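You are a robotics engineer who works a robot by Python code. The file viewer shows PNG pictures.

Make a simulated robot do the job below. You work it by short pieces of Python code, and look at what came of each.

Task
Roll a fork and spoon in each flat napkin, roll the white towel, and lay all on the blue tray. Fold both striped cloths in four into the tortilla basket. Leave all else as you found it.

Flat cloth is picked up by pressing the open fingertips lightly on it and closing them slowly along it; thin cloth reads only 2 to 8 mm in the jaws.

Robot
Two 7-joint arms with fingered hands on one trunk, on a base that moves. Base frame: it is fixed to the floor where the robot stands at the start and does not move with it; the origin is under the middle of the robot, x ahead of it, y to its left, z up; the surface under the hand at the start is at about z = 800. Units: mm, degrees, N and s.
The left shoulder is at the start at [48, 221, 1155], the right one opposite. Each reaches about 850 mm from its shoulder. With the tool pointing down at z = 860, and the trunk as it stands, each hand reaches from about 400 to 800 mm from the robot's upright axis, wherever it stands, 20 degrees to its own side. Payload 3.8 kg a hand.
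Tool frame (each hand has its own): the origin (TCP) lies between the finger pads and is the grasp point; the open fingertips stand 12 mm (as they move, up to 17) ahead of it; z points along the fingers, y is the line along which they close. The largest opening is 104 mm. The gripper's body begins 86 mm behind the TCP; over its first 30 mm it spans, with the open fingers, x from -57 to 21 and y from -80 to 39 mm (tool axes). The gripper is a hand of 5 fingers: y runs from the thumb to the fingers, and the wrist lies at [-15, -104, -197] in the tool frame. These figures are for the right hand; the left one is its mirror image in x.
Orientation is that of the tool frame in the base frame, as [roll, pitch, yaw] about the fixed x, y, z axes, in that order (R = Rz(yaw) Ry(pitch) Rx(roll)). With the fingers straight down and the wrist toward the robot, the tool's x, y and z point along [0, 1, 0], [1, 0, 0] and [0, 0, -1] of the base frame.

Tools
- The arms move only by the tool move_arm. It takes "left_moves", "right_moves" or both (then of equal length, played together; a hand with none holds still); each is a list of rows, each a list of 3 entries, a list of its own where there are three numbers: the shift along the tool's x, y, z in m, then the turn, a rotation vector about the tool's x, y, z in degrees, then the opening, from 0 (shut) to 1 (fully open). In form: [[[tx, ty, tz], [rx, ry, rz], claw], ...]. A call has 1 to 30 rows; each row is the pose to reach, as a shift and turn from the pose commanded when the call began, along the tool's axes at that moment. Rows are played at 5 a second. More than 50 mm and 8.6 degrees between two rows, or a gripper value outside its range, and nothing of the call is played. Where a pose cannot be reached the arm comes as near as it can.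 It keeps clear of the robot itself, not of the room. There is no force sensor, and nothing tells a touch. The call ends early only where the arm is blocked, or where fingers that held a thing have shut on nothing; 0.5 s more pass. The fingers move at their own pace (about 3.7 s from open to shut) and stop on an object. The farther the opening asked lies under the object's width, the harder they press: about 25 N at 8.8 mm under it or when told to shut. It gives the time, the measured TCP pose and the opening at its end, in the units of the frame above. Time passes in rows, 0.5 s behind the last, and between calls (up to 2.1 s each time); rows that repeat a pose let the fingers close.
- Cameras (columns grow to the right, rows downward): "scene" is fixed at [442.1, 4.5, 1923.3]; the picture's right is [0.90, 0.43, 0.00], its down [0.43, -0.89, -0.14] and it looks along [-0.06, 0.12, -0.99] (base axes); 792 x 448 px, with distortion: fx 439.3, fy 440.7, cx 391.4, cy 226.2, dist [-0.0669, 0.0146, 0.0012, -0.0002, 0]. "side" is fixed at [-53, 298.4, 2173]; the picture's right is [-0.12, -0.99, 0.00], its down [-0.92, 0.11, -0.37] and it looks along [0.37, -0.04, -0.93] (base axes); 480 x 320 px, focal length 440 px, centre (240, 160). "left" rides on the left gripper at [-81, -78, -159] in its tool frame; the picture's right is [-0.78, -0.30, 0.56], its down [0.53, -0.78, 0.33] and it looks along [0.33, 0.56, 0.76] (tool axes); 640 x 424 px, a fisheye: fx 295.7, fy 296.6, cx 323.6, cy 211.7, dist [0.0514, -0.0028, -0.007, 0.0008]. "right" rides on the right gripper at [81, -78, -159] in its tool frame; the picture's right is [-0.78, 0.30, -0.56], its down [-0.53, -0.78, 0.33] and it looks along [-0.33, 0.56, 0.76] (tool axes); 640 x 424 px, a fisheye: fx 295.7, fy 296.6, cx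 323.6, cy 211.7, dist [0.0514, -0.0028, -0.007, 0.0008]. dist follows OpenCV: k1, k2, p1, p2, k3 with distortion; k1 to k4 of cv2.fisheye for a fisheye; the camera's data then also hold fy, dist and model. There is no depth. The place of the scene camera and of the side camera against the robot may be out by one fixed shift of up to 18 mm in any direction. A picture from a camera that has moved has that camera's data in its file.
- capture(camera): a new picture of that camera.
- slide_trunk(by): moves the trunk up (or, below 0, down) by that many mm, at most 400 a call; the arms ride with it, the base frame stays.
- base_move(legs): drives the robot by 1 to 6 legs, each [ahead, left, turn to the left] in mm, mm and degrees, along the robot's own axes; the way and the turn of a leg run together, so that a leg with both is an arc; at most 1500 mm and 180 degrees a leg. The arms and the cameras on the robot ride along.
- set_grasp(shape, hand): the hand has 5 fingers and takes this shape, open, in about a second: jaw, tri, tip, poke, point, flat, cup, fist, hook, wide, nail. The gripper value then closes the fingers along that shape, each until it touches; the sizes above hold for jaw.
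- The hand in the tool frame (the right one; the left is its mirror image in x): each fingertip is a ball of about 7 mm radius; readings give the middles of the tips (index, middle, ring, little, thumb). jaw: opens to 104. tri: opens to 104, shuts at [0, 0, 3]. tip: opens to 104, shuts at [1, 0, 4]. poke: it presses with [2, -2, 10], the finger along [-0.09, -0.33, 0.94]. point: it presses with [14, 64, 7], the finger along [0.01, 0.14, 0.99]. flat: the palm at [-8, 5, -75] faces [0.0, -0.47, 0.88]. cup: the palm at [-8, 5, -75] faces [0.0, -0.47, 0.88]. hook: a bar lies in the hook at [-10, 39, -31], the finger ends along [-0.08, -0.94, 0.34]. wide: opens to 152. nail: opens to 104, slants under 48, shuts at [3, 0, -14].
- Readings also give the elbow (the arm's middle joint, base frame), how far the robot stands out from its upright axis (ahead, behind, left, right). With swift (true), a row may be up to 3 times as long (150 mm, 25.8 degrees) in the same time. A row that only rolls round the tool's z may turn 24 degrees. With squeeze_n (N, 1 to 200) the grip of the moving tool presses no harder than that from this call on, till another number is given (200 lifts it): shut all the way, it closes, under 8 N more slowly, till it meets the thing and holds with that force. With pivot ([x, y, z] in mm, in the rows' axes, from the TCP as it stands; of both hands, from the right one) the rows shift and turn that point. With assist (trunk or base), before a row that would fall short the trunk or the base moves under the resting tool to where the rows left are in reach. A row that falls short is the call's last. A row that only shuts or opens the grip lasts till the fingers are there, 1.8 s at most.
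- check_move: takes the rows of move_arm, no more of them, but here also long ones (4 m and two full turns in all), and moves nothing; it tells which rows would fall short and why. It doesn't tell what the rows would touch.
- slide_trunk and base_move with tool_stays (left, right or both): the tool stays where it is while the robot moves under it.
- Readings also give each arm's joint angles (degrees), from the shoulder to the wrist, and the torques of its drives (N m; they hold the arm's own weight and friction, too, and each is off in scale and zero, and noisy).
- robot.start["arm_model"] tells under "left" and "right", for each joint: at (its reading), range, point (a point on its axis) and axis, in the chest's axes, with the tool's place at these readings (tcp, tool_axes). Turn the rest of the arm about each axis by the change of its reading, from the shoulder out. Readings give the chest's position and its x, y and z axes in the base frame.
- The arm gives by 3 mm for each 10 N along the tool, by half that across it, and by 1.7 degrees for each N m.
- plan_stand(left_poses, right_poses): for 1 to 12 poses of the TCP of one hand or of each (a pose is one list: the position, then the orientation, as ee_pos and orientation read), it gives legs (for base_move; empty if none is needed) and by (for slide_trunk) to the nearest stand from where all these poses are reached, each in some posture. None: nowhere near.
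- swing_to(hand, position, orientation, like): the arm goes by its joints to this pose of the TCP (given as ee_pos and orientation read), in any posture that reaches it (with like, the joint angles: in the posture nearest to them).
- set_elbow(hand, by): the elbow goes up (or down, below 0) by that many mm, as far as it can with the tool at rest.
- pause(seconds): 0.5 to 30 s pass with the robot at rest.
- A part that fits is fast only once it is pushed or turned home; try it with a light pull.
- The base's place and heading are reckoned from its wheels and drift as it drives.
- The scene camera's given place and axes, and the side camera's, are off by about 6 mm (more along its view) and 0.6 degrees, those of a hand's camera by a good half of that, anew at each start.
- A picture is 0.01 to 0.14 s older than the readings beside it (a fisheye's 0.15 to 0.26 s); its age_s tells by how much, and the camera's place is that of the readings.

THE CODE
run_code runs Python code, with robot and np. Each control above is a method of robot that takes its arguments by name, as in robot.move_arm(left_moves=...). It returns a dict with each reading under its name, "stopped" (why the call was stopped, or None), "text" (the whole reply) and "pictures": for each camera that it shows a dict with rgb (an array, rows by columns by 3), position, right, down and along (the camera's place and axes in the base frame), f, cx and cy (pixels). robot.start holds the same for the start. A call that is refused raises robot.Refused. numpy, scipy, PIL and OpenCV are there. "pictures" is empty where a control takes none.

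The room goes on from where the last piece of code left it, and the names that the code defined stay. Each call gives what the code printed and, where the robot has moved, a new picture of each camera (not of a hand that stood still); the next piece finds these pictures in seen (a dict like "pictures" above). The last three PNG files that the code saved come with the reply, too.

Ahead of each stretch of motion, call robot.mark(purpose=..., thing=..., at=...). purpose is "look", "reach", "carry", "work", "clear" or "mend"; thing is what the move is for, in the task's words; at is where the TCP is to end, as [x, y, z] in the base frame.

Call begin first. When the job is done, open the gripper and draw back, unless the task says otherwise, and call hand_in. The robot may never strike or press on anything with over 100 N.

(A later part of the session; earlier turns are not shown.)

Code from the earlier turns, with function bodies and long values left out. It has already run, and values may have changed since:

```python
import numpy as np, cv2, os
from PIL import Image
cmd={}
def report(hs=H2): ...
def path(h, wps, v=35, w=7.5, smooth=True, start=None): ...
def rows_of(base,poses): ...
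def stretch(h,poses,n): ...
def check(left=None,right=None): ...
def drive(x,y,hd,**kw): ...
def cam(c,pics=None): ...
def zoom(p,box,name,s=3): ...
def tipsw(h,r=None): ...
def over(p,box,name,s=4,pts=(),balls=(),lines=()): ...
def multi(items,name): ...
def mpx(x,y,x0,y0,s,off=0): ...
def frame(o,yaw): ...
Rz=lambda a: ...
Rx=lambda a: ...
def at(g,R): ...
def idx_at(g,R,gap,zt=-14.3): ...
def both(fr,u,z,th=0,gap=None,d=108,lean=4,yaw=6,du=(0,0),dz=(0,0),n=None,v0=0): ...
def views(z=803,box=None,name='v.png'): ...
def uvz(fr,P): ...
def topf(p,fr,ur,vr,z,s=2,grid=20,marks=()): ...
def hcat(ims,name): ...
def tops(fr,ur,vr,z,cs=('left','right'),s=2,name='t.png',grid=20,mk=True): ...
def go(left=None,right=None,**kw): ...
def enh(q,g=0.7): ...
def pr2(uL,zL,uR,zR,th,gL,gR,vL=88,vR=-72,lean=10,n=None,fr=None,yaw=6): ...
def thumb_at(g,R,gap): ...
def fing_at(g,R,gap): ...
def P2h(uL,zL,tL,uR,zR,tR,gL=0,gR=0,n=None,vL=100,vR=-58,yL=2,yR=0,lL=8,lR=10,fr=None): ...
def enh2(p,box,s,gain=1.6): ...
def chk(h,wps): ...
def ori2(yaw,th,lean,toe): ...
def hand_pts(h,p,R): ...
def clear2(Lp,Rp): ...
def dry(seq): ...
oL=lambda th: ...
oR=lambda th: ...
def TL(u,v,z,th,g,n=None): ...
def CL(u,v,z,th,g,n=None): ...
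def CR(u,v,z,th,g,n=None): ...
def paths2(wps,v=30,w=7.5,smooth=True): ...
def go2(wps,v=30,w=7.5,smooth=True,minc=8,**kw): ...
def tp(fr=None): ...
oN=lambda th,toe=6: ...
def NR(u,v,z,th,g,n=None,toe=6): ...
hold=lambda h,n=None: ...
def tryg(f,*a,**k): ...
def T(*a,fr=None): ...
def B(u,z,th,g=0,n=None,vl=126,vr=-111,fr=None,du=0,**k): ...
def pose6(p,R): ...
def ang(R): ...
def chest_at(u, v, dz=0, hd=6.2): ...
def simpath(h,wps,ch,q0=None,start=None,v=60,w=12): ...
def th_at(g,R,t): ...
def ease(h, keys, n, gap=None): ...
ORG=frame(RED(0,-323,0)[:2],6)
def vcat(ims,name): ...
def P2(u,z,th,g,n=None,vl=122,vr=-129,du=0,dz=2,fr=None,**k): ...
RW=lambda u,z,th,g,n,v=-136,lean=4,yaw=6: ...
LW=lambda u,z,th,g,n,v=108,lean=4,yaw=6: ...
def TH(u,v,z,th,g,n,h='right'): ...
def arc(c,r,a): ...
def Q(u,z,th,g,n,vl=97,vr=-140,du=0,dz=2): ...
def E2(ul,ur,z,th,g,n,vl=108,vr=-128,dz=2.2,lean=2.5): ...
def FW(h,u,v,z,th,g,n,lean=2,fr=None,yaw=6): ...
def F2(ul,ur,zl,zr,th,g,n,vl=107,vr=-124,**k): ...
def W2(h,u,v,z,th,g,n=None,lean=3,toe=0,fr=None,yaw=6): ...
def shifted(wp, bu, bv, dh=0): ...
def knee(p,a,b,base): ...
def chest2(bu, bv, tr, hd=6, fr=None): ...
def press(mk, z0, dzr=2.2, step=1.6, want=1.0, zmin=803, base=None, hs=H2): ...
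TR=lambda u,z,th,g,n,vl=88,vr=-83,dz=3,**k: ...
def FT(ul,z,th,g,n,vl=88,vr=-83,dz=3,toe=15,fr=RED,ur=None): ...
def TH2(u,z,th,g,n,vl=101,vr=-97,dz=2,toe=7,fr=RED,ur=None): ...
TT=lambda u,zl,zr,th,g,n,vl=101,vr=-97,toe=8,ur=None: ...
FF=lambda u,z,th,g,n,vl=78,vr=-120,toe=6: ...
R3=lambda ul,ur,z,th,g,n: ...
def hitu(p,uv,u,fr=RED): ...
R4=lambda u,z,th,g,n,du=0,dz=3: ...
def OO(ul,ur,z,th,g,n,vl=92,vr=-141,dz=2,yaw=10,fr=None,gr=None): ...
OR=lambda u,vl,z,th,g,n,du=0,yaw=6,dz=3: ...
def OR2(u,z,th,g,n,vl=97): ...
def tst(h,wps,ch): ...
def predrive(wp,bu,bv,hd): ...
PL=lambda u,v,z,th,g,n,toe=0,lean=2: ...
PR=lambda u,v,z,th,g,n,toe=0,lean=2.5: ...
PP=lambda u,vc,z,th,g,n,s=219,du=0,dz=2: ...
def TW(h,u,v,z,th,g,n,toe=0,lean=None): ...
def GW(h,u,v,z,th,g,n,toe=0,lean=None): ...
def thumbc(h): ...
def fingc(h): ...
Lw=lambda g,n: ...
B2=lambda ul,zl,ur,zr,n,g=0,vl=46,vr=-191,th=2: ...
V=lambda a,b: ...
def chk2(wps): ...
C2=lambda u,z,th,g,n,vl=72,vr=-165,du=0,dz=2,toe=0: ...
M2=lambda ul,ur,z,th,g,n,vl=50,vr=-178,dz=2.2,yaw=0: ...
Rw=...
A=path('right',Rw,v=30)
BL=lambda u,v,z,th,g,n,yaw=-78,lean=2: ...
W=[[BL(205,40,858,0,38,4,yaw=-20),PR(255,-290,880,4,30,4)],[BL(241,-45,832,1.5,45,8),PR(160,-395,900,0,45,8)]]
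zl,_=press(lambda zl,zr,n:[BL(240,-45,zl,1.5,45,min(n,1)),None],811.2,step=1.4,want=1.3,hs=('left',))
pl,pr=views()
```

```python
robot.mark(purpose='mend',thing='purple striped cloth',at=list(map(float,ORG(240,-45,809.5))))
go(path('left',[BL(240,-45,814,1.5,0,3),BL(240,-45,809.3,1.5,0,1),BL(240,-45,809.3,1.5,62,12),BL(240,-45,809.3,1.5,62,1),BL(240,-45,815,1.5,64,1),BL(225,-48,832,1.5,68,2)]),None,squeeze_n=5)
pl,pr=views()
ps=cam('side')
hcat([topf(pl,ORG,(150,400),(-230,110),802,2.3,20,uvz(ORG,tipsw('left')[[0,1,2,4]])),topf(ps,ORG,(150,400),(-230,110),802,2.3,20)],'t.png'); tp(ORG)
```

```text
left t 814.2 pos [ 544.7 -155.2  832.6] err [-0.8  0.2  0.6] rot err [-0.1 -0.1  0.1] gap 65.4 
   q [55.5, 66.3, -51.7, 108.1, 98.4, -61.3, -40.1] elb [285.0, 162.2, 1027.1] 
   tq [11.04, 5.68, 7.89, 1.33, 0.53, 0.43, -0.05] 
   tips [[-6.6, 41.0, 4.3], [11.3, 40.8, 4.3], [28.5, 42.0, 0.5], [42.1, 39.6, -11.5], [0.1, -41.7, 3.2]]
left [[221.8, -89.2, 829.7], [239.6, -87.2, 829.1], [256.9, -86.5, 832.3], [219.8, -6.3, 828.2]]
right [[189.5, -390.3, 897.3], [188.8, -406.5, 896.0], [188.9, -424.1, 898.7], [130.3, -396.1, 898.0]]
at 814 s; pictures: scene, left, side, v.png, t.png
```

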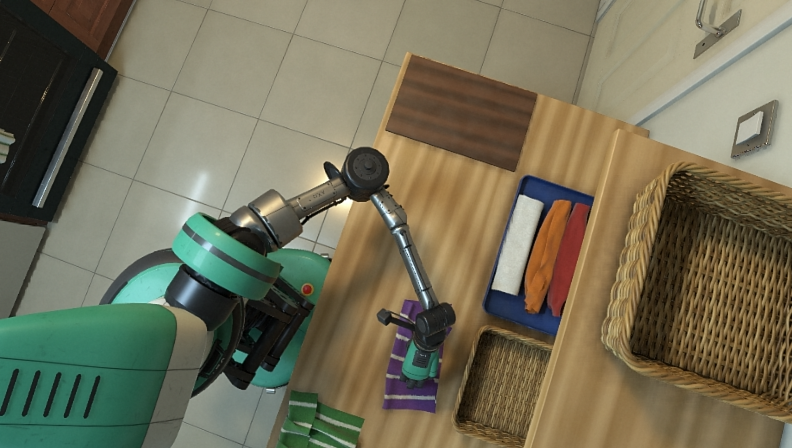

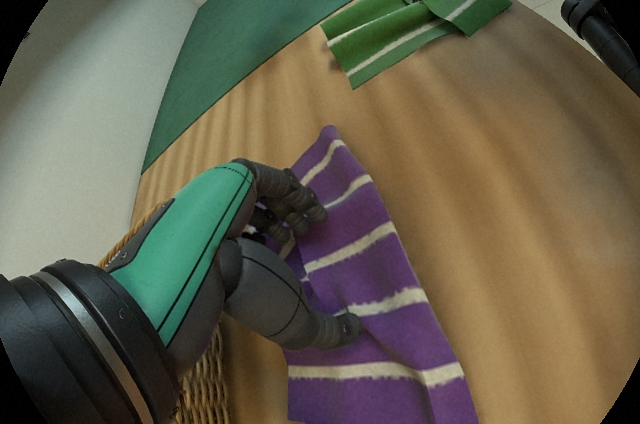

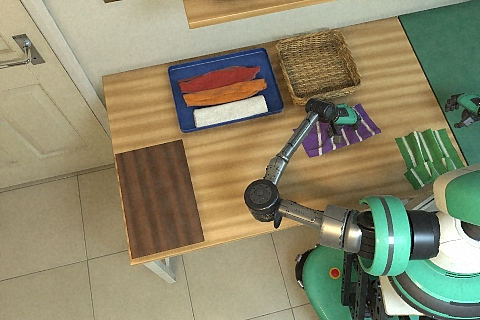

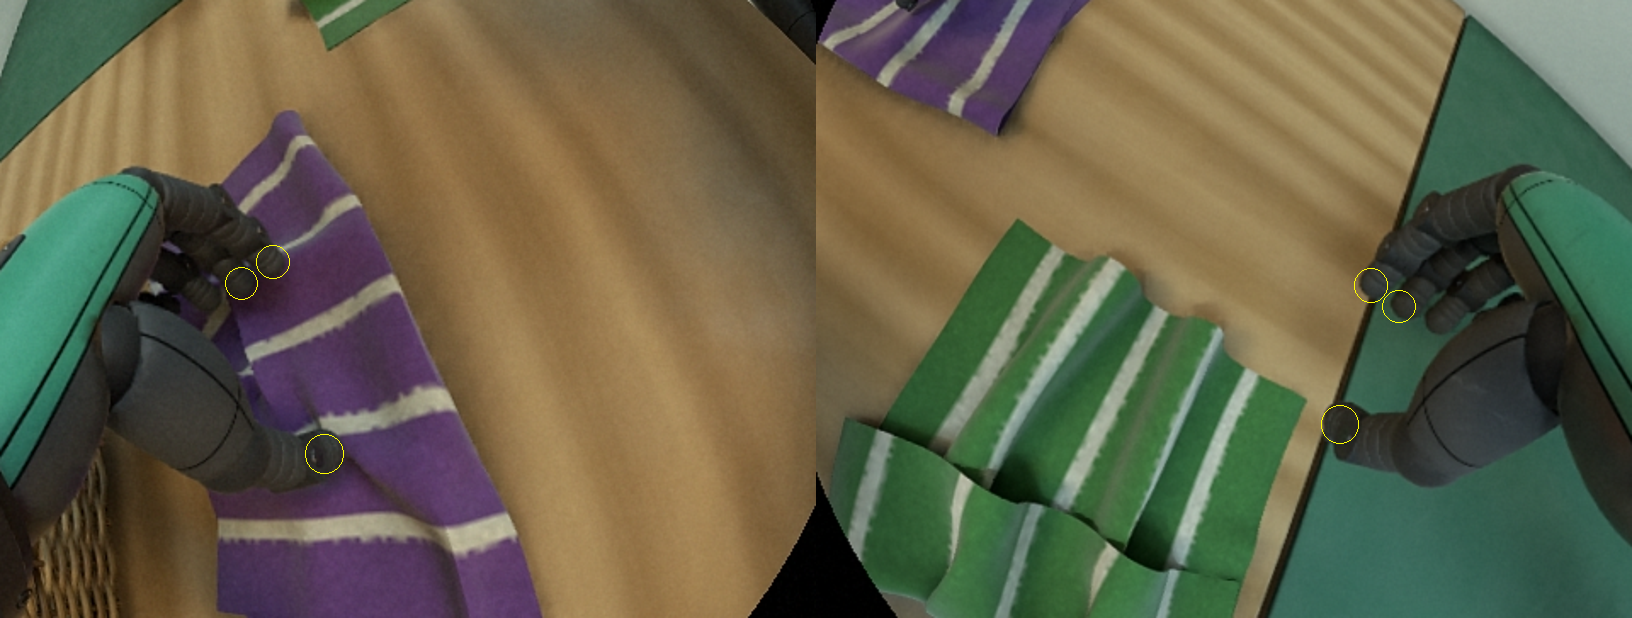

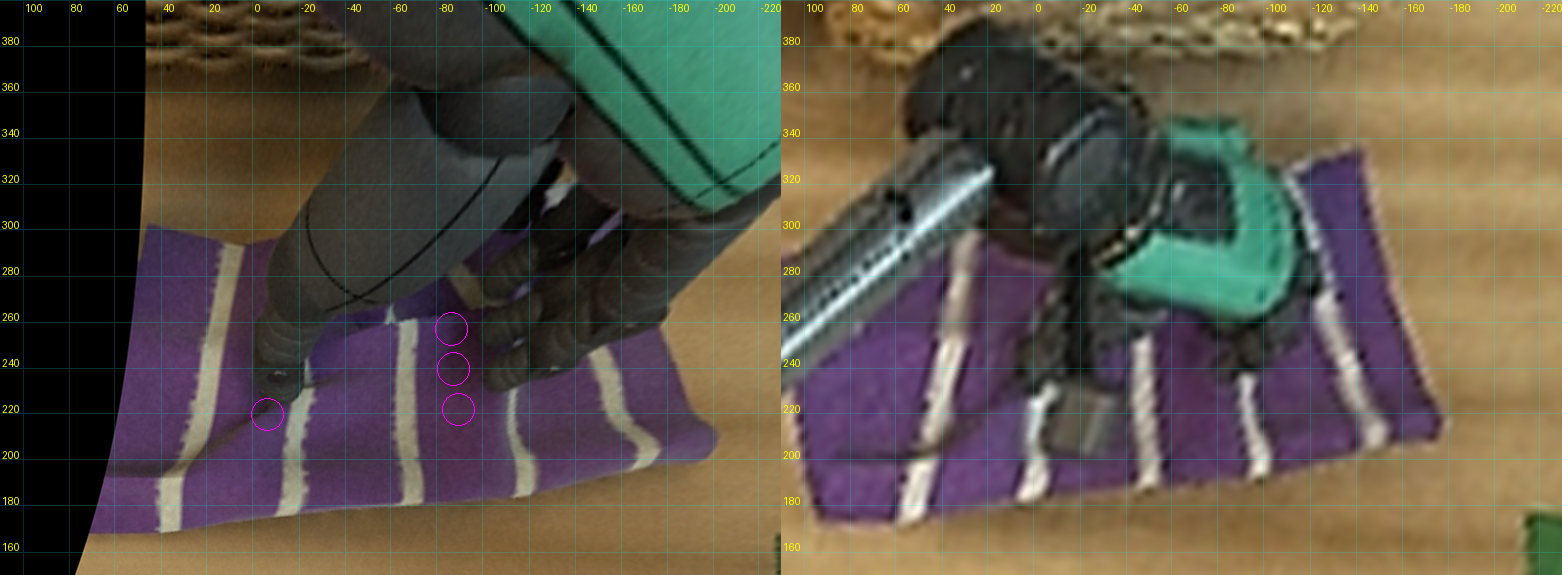

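```python
sc=cam('scene')
hcat([enh2(pl,(240,180,400,424),3.4),enh2(pr,(0,0,200,170),4.8)],'e.png')
hcat([enh2(sc,(370,285,470,425),6),enh2(ps,(290,90,400,170),9)],'f.png')
```

```text
at 814 s; pictures: e.png, f.png
```

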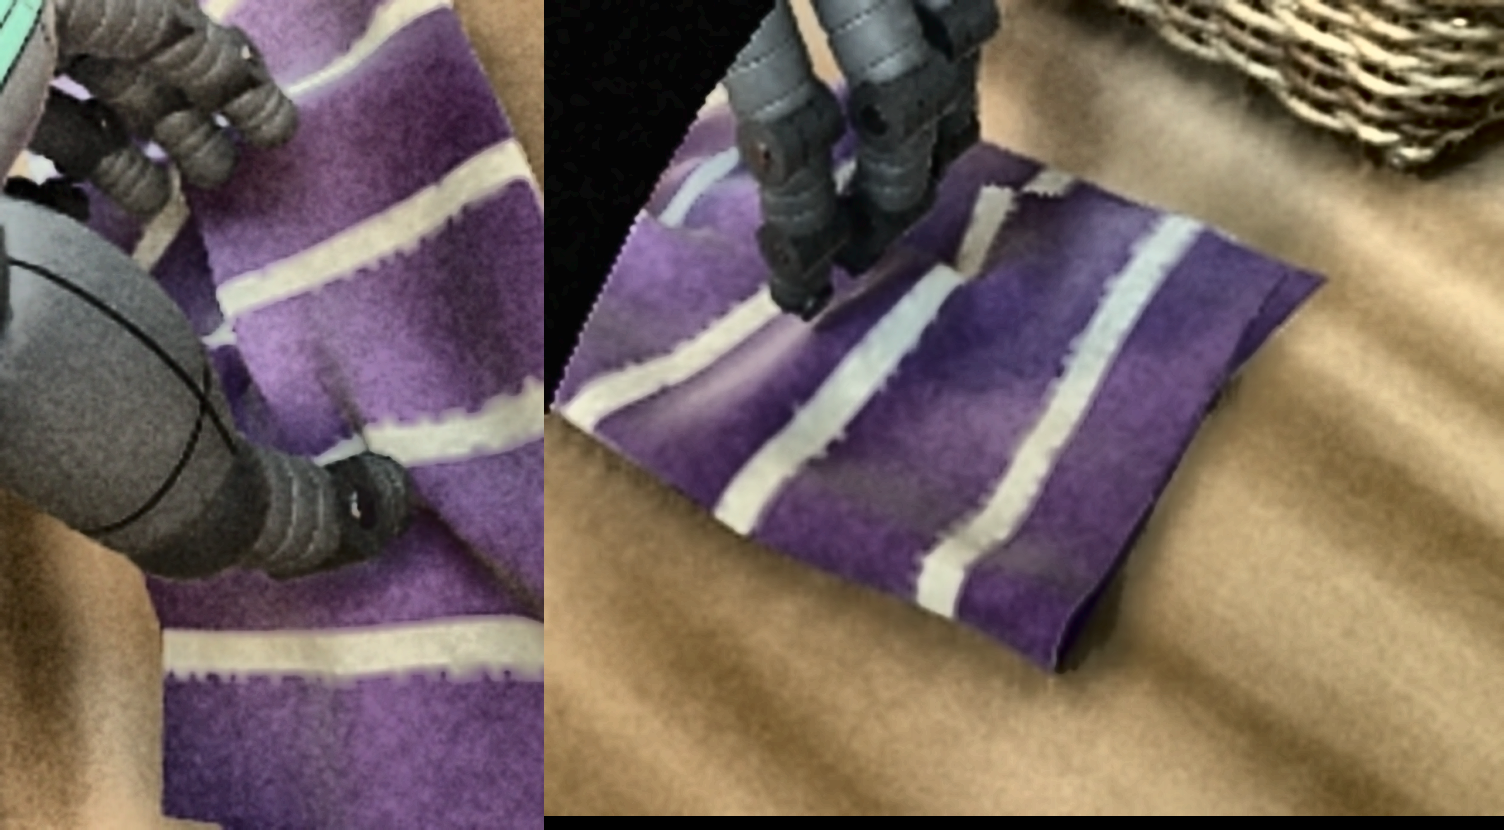

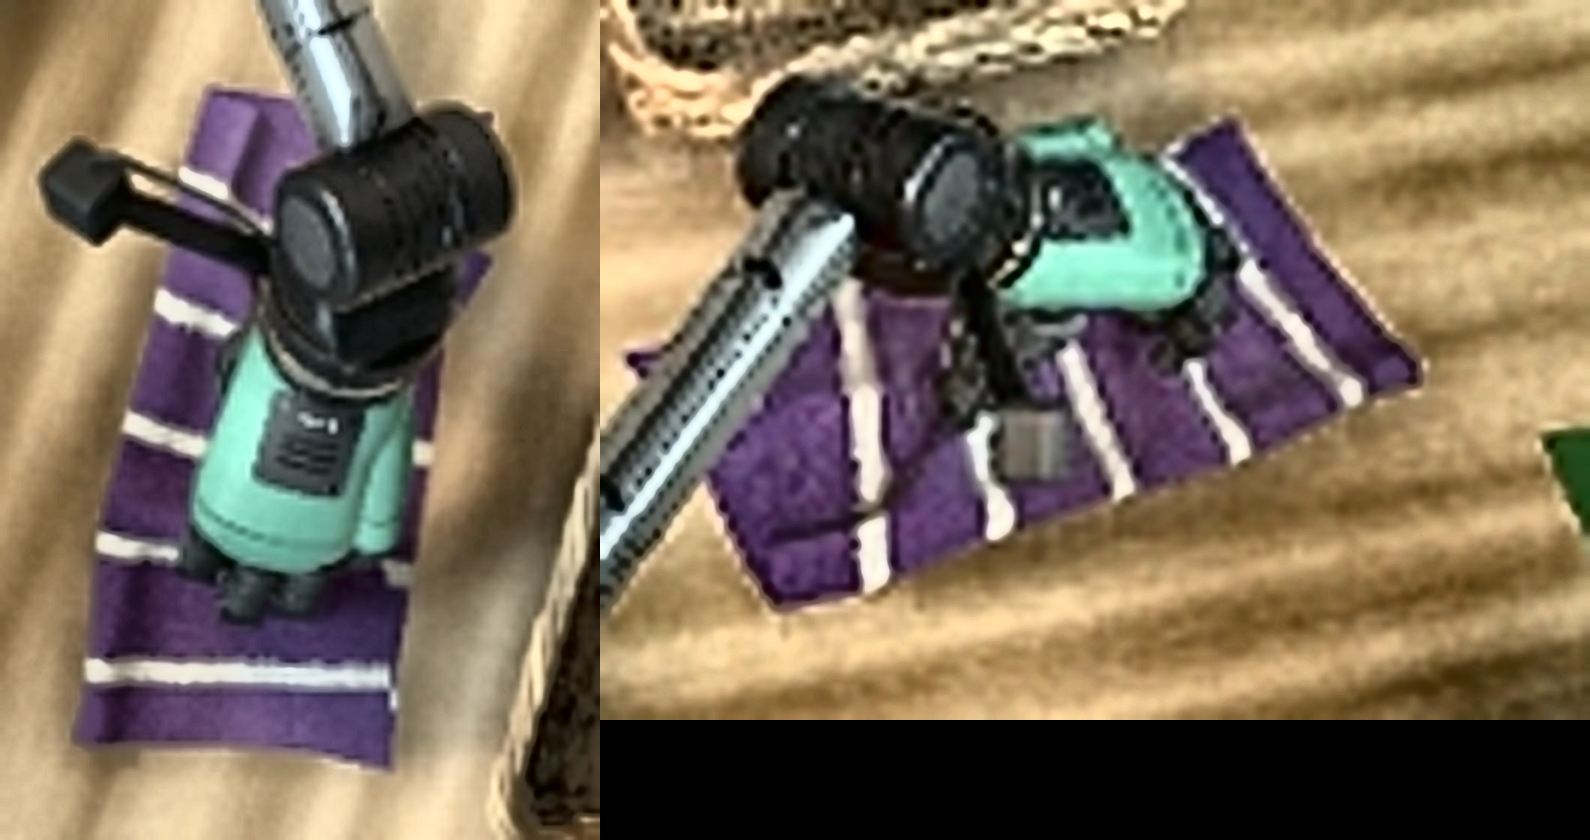

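```python
def TB(u,v,z,th,g,n,yaw=-78,lean=2):
    R=ori2(yaw,th,lean,0); return (thumb_at(ORG(u,v,z),R,g),R,g,n)
robot.mark(purpose='mend',thing='purple striped cloth',at=list(map(float,ORG(280,15,845))))
go(path('left',[BL(240,-30,852,5,55,3),TB(280,35,840,10,24,5)],v=30),None)
pl,pr=views()
ps=cam('side'); sc=cam('scene')
hcat([topf(pl,ORG,(150,400),(-230,130),802,2.2,20,uvz(ORG,tipsw('left')[[0,1,2,4]])),topf(sc,ORG,(150,400),(-230,130),802,2.2,20)],'t.png'); tp(ORG)
hcat([enh2(pl,(240,100,480,424),2.6),enh2(pr,(0,0,200,170),4.8)],'e.png')
```

```text
left t 816.2 pos [595.1 -84.5 845.8] err [-0.4  0.4 -0.5] rot err [0.1 0.1 0.1] gap 28.1 
   q [52.4, 67.4, -44.5, 91.7, 114.6, -65.6, -61.7] elb [278.0, 165.9, 1028.9] 
   tq [11.37, 6.65, 8.05, 1.6, 0.81, 0.2, -0.03] 
   tips [[-5.7, 19.1, 3.8], [11.4, 20.1, 4.3], [27.9, 18.9, 0.3], [43.2, 21.5, -11.6], [-0.1, -22.0, 2.8]]
left [[278.0, -2.6, 845.5], [295.1, -1.9, 844.6], [311.4, 1.6, 847.8], [279.2, 38.4, 839.3]]
right [[190.0, -390.3, 897.1], [189.3, -406.4, 895.8], [189.4, -424.1, 898.5], [130.8, -396.1, 897.8]]
at 816 s; pictures: scene, left, side, v.png, t.png, e.png
```

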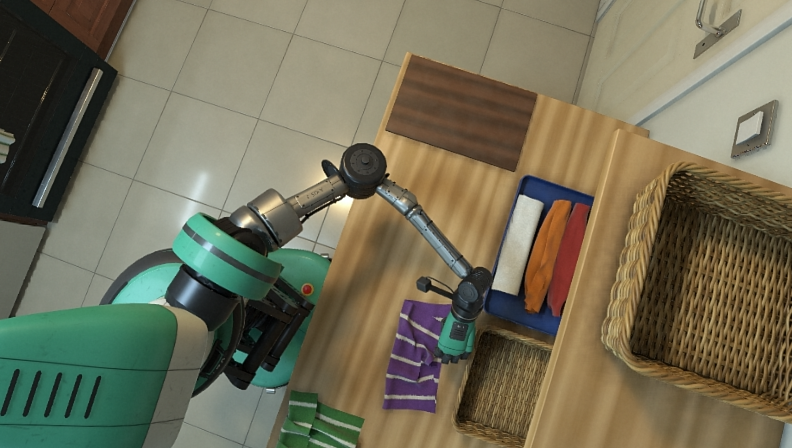

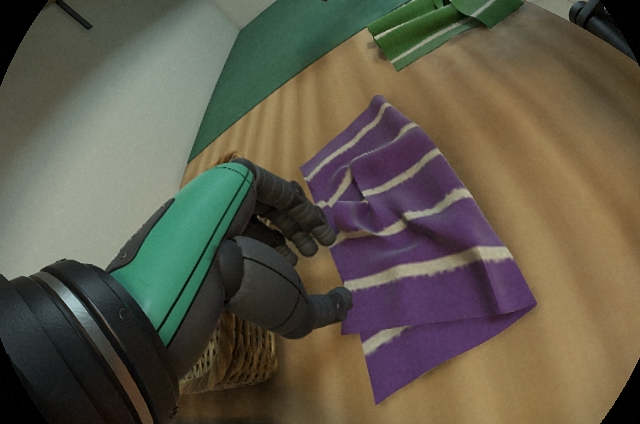

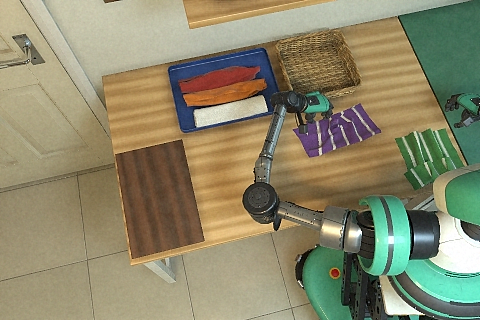

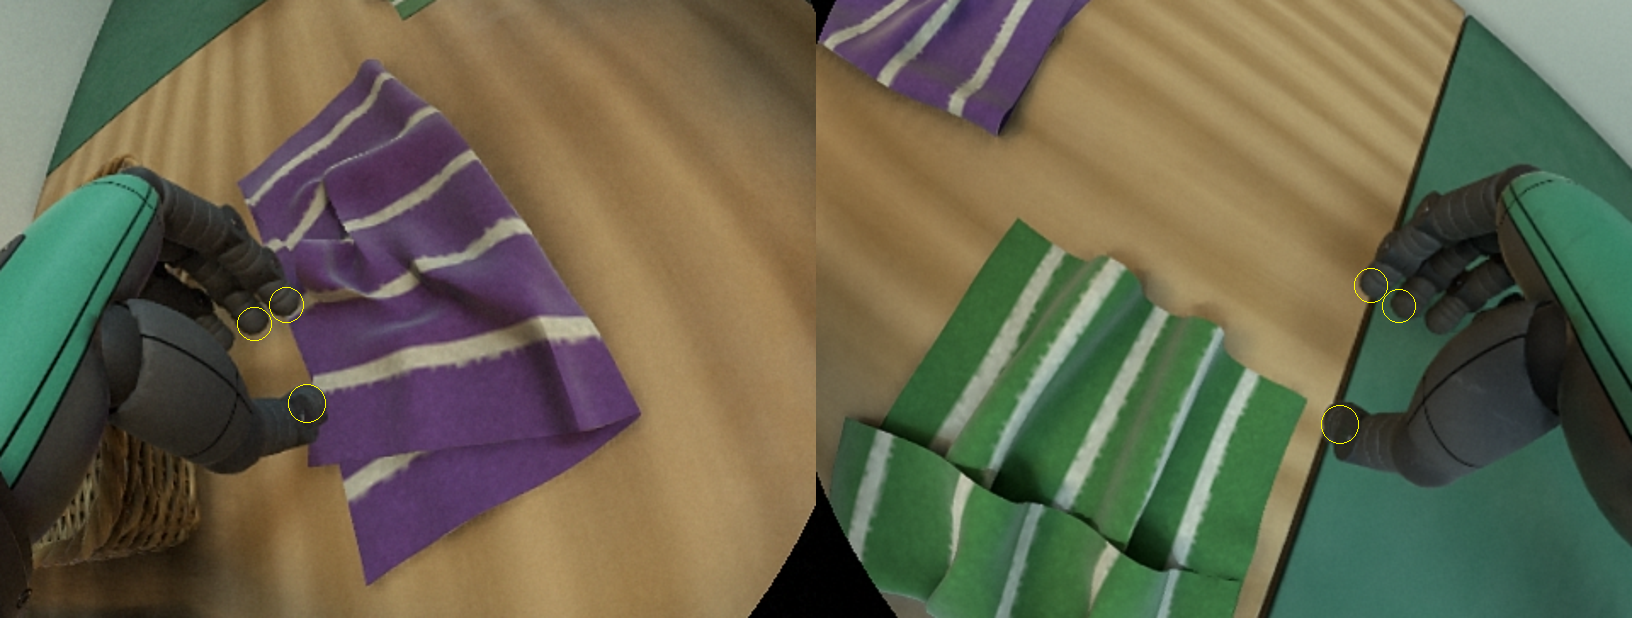

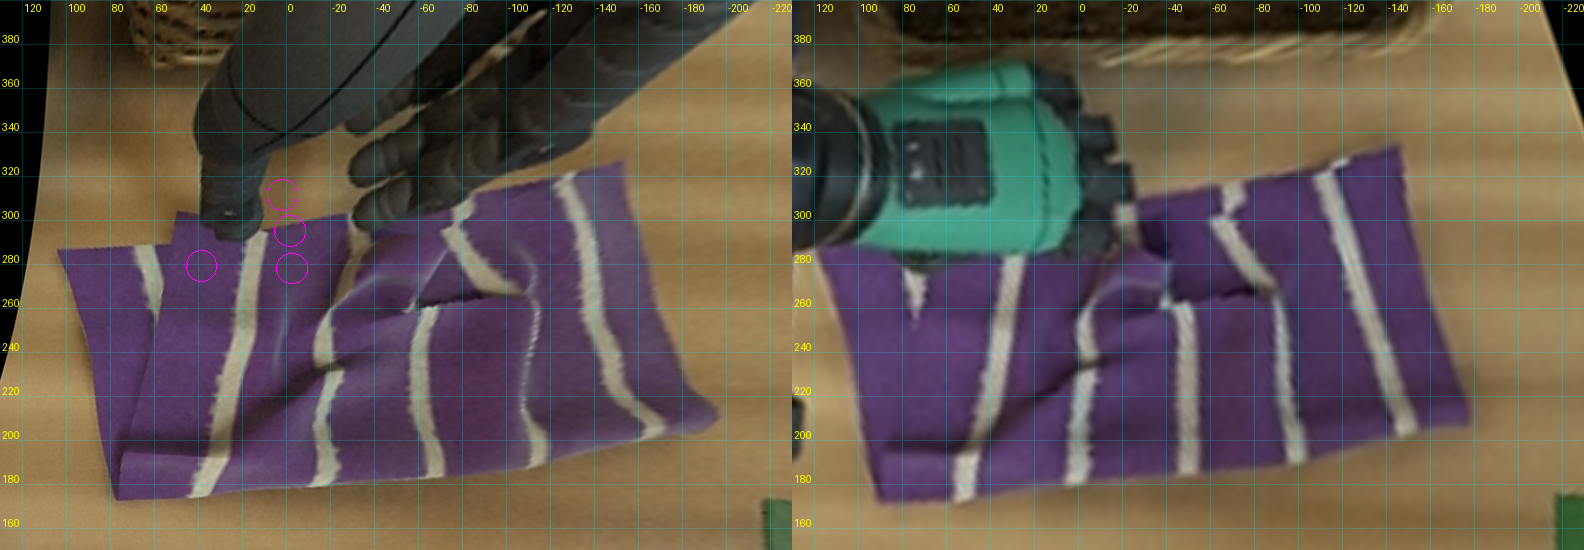

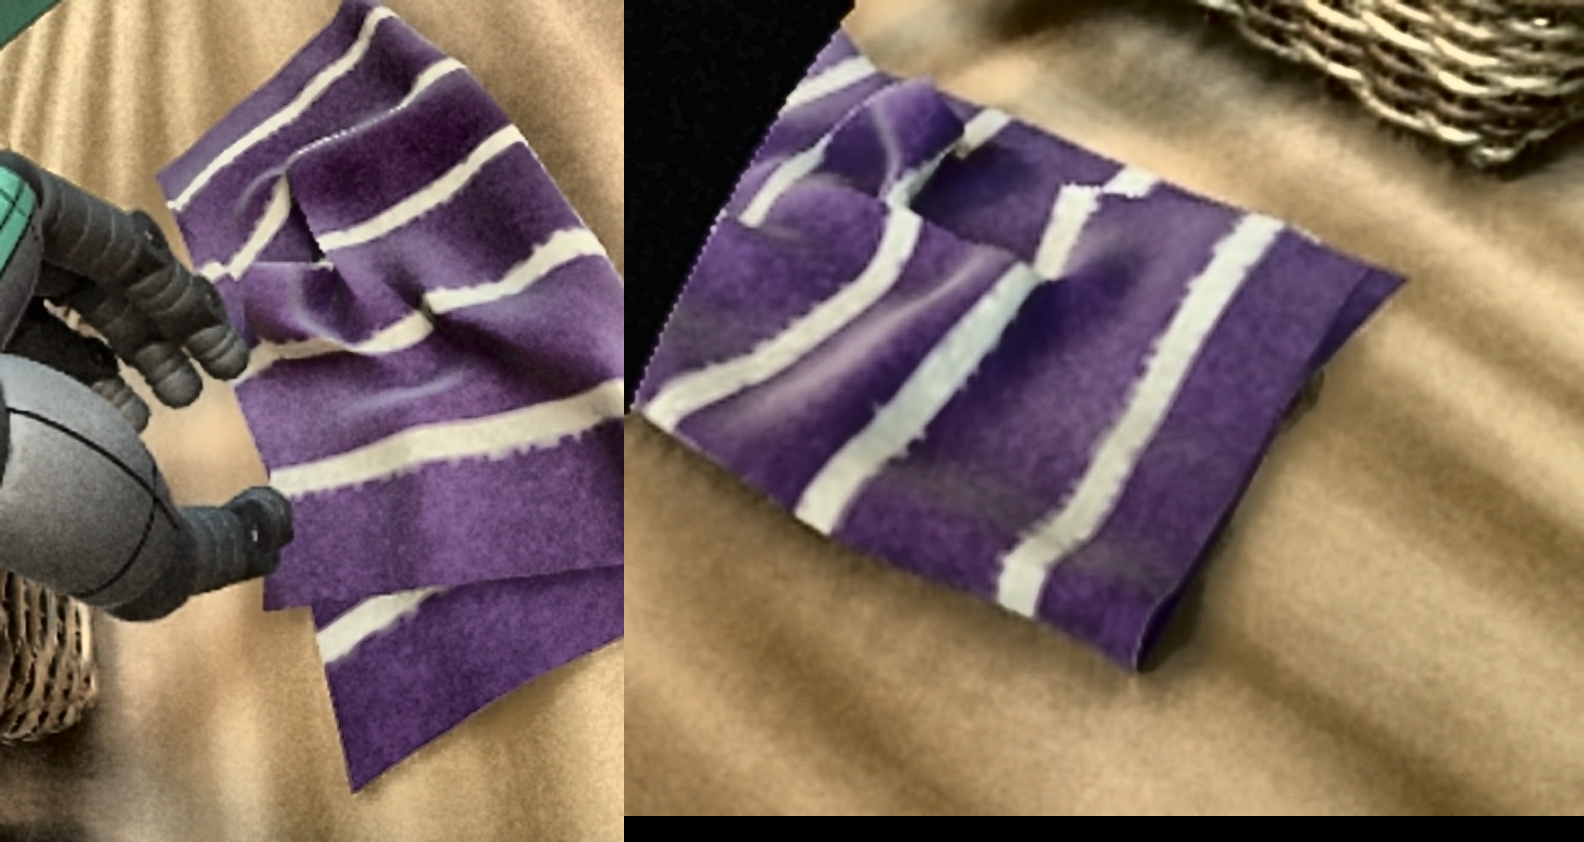

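```python
robot.mark(purpose='mend',thing='purple striped cloth',at=list(map(float,ORG(294,72,811))))
go(path('left',[TB(295,40,814,10,24,2),TB(295,40,806.2,10,24,2),TB(293,92,806.2,10,24,8),TB(293,92,811,10,24,1),TB(280,80,840,8,30,2)],v=30),None)
pl,pr=views()
ps=cam('side'); sc=cam('scene')
hcat([topf(pl,ORG,(150,400),(-230,130),802,2.2,20,uvz(ORG,tipsw('left')[[0,1,2,4]])),topf(sc,ORG,(150,400),(-230,130),802,2.2,20)],'t.png'); tp(ORG)
```

```text
left t 819.7 pos [591.1 -43.5 846.5] err [-0.3 -0.2  0.5] rot err [ 0.1 -0.1  0.1] gap 29.6 
   q [51.7, 71.0, -43.9, 89.6, 116.9, -68.4, -65.6] elb [267.0, 175.1, 1039.9] 
   tq [11.3, 7.52, 8.06, 1.03, 0.85, 0.14, -0.05] 
   tips [[-6.1, 22.4, 3.9], [10.9, 22.4, 3.8], [28.4, 23.2, 0.1], [42.4, 25.2, -11.8], [0.6, -23.2, 3.0]]
left [[278.2, 35.3, 845.9], [295.1, 37.1, 845.5], [312.7, 38.6, 848.6], [280.1, 81.1, 840.3]]
right [[189.7, -390.4, 897.2], [189.0, -406.6, 895.9], [189.1, -424.2, 898.6], [130.5, -396.2, 897.9]]
at 820 s; pictures: scene, left, side, v.png, t.png
```

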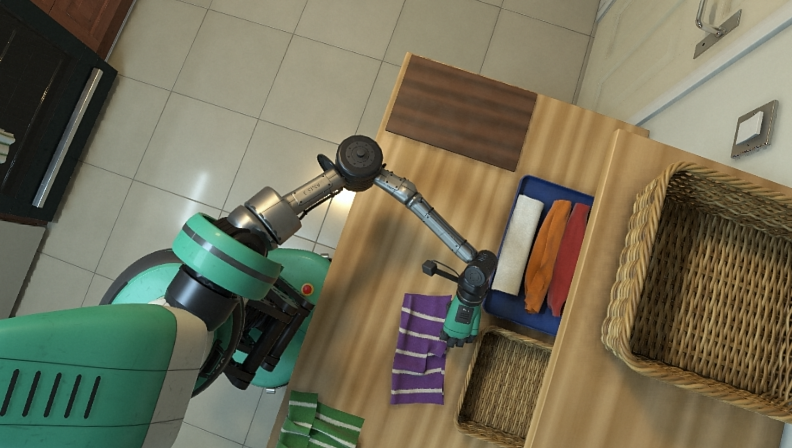

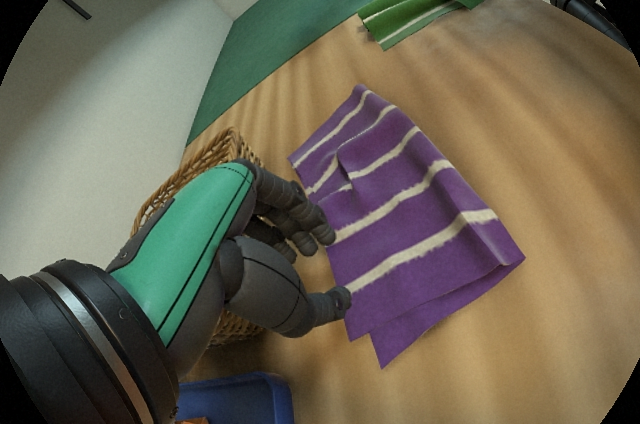

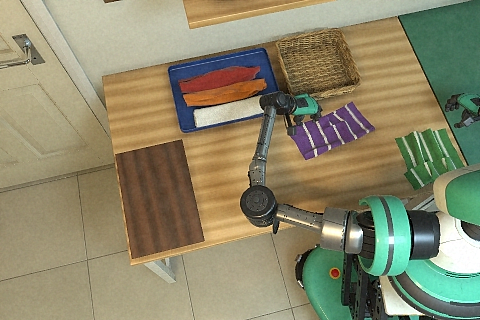

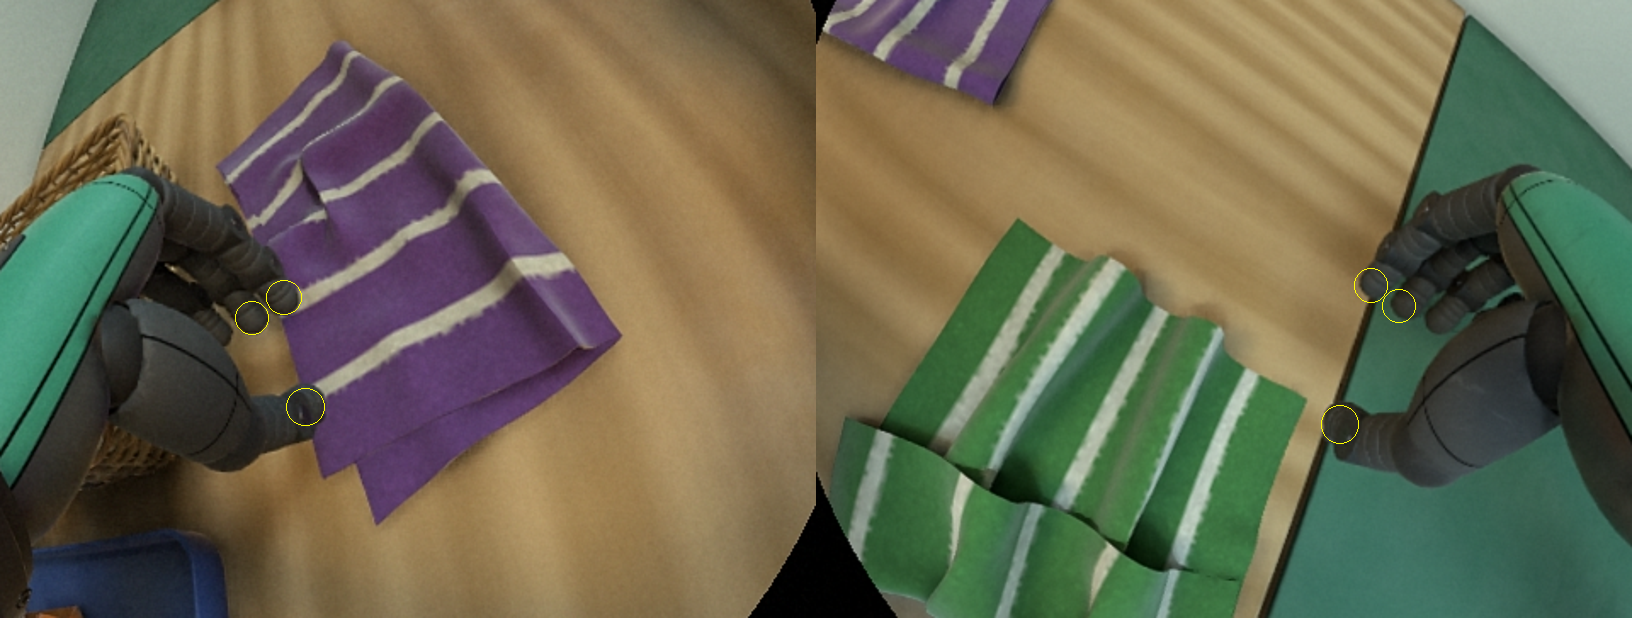

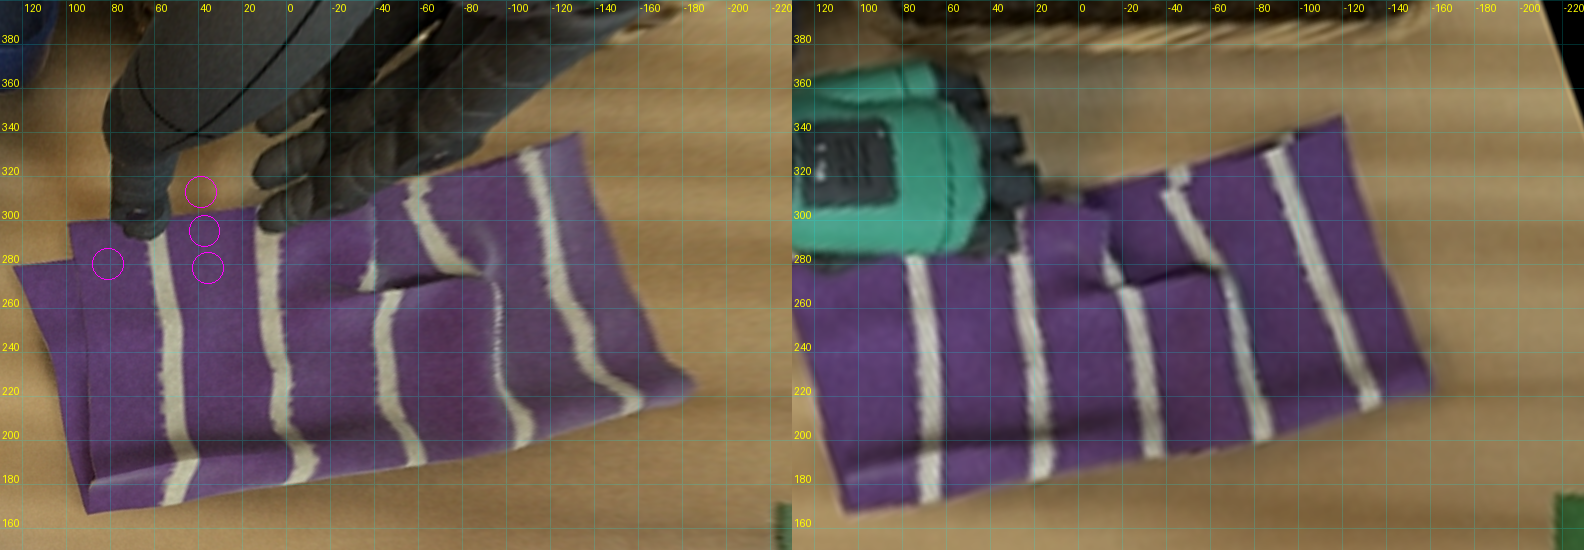

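```python
old=Image.open('s.png').convert('RGB'); new=Image.fromarray(sc['rgb']).resize((1584,896),Image.LANCZOS)
hcat([old.crop((860,560,1160,896)).resize((750,840)),new.crop((860,560,1160,896)).resize((750,840))],'e.png')
o=dict(sc); o['rgb']=np.array(old.resize((792,448),Image.LANCZOS))
hcat([topf(o,ORG,(320,560),(-180,120),873,2.6,20),topf(sc,ORG,(320,560),(-180,120),873,2.6,20)],'t.png')
```

```text
at 820 s; pictures: e.png, t.png
```

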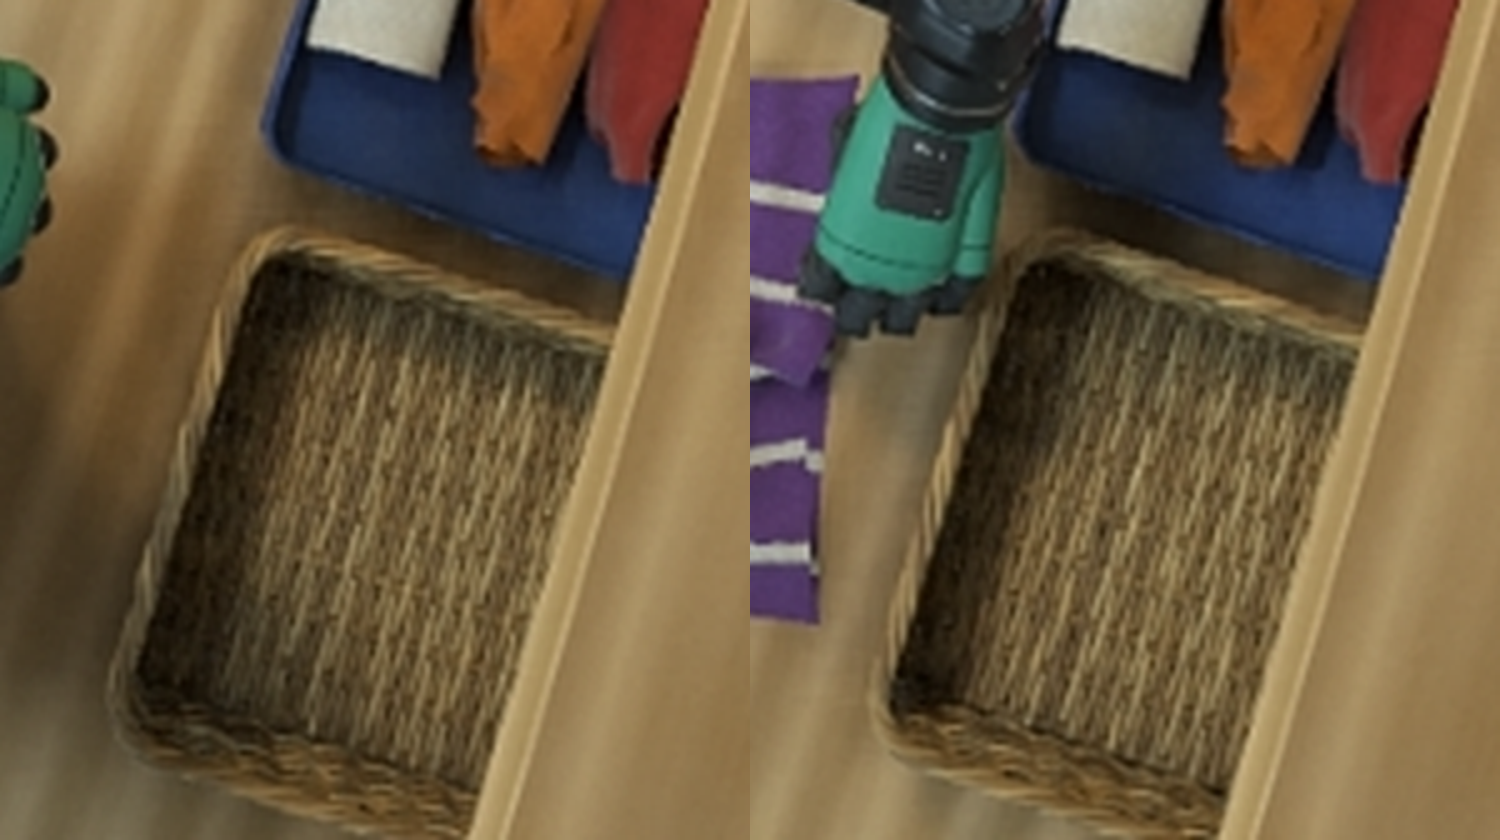

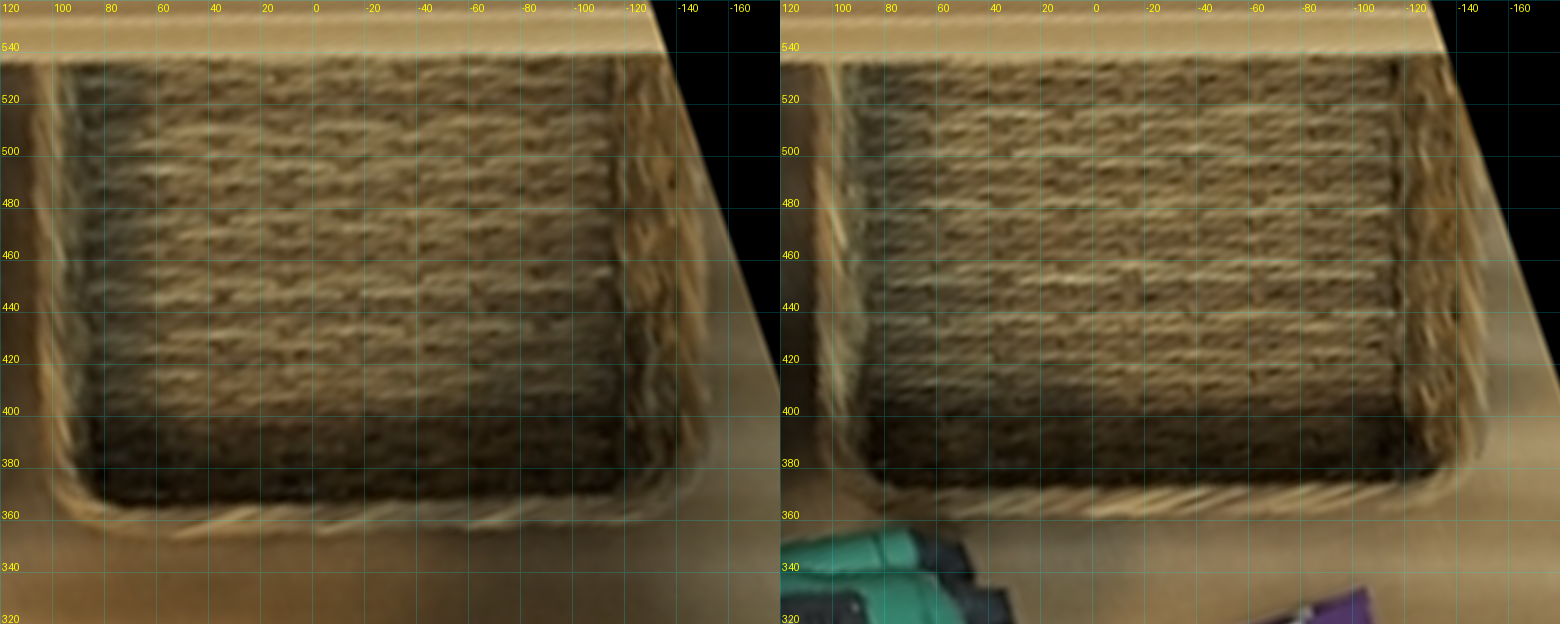

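```python
robot.mark(purpose='mend',thing='purple striped cloth',at=list(map(float,ORG(275,-133,813))))
pL,RL,gL=cmd['left']
W=[[TB(272,80,830,10,24,7),GW('right',275,-190,860,-4,26,7)],[TB(271,79,818,10,24,3),GW('right',292,-133,820,-7,24,3)],[TB(271,79,807.2,10,24,2),GW('right',292,-133,807.2,-7,24,2)],
   [TB(267,103,807.2,10,24,5),GW('right',292,-133,807.2,-7,24,5)]]
chk2(W); go2(W)
pl,pr=views()
sc=cam('scene')
hcat([topf(pl,ORG,(150,400),(-230,140),802,2.2,20,uvz(ORG,tipsw('left')[[0,1,2,4]])),topf(pr,ORG,(150,400),(-230,140),802,2.2,20,uvz(ORG,tipsw('right')[[0,1,2,4]]))],'t.png'); tp(ORG)
```

```text
18 rows; clear 118 every row is in reach
left fingertips at the last pose, as now bent (base frame): [[573.0, -42.0, 813.0], [590.0, -38.0, 813.0], [607.0, -35.0, 816.0], [621.0, -32.0, 828.0], [570.0, 3.0, 806.0]]
right fingertips at the last pose, as now bent (base frame): [[631.0, -226.0, 806.0], [632.0, -243.0, 805.0], [634.0, -260.0, 808.0], [639.0, -275.0, 819.0], [572.0, -238.0, 815.0]]
left t 823.8 pos [574.3 -18.5 814.2] err [-1.1  0.2  0.7] rot err [-0.1 -0.1  0.3] gap 24.3 
   q [43.9, 74.6, -42.6, 88.4, 123.5, -65.0, -74.9] elb [248.1, 184.9, 1042.7] 
   tq [10.31, 9.29, 7.32, 0.71, 0.47, 0.0, -0.01] 
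   tips [[-6.1, 18.5, 4.9], [11.3, 18.7, 3.8], [28.0, 19.1, 0.2], [41.7, 22.0, -13.1], [0.1, -18.7, 3.2]]
right t 823.8 pos [ 602.1 -234.5  814.9] err [-0.7  0.3  1.4] rot err [ 0.  -0.2  0.2] gap 24.7 
   q [90.7, 5.1, -93.3, 78.7, 54.2, -69.0, 68.9] elb [368.0, -553.0, 1061.0] 
   tq [10.71, -1.44, 7.94, -0.62, -0.37, -0.26, -0.02] 
   tips [[6.4, 18.8, 4.2], [-10.9, 18.7, 4.2], [-26.9, 20.4, -0.5], [-43.4, 22.4, -12.1], [0.4, -20.2, 3.7]]
left [[263.8, 65.6, 812.8], [281.1, 67.4, 813.4], [297.8, 69.3, 816.4], [266.0, 102.9, 807.8]]
right [[291.3, -126.2, 808.8], [290.8, -143.5, 808.0], [292.8, -159.7, 811.8], [252.5, -131.7, 813.6]]
at 824 s; pictures: scene, right, left, side, v.png, t.png
```

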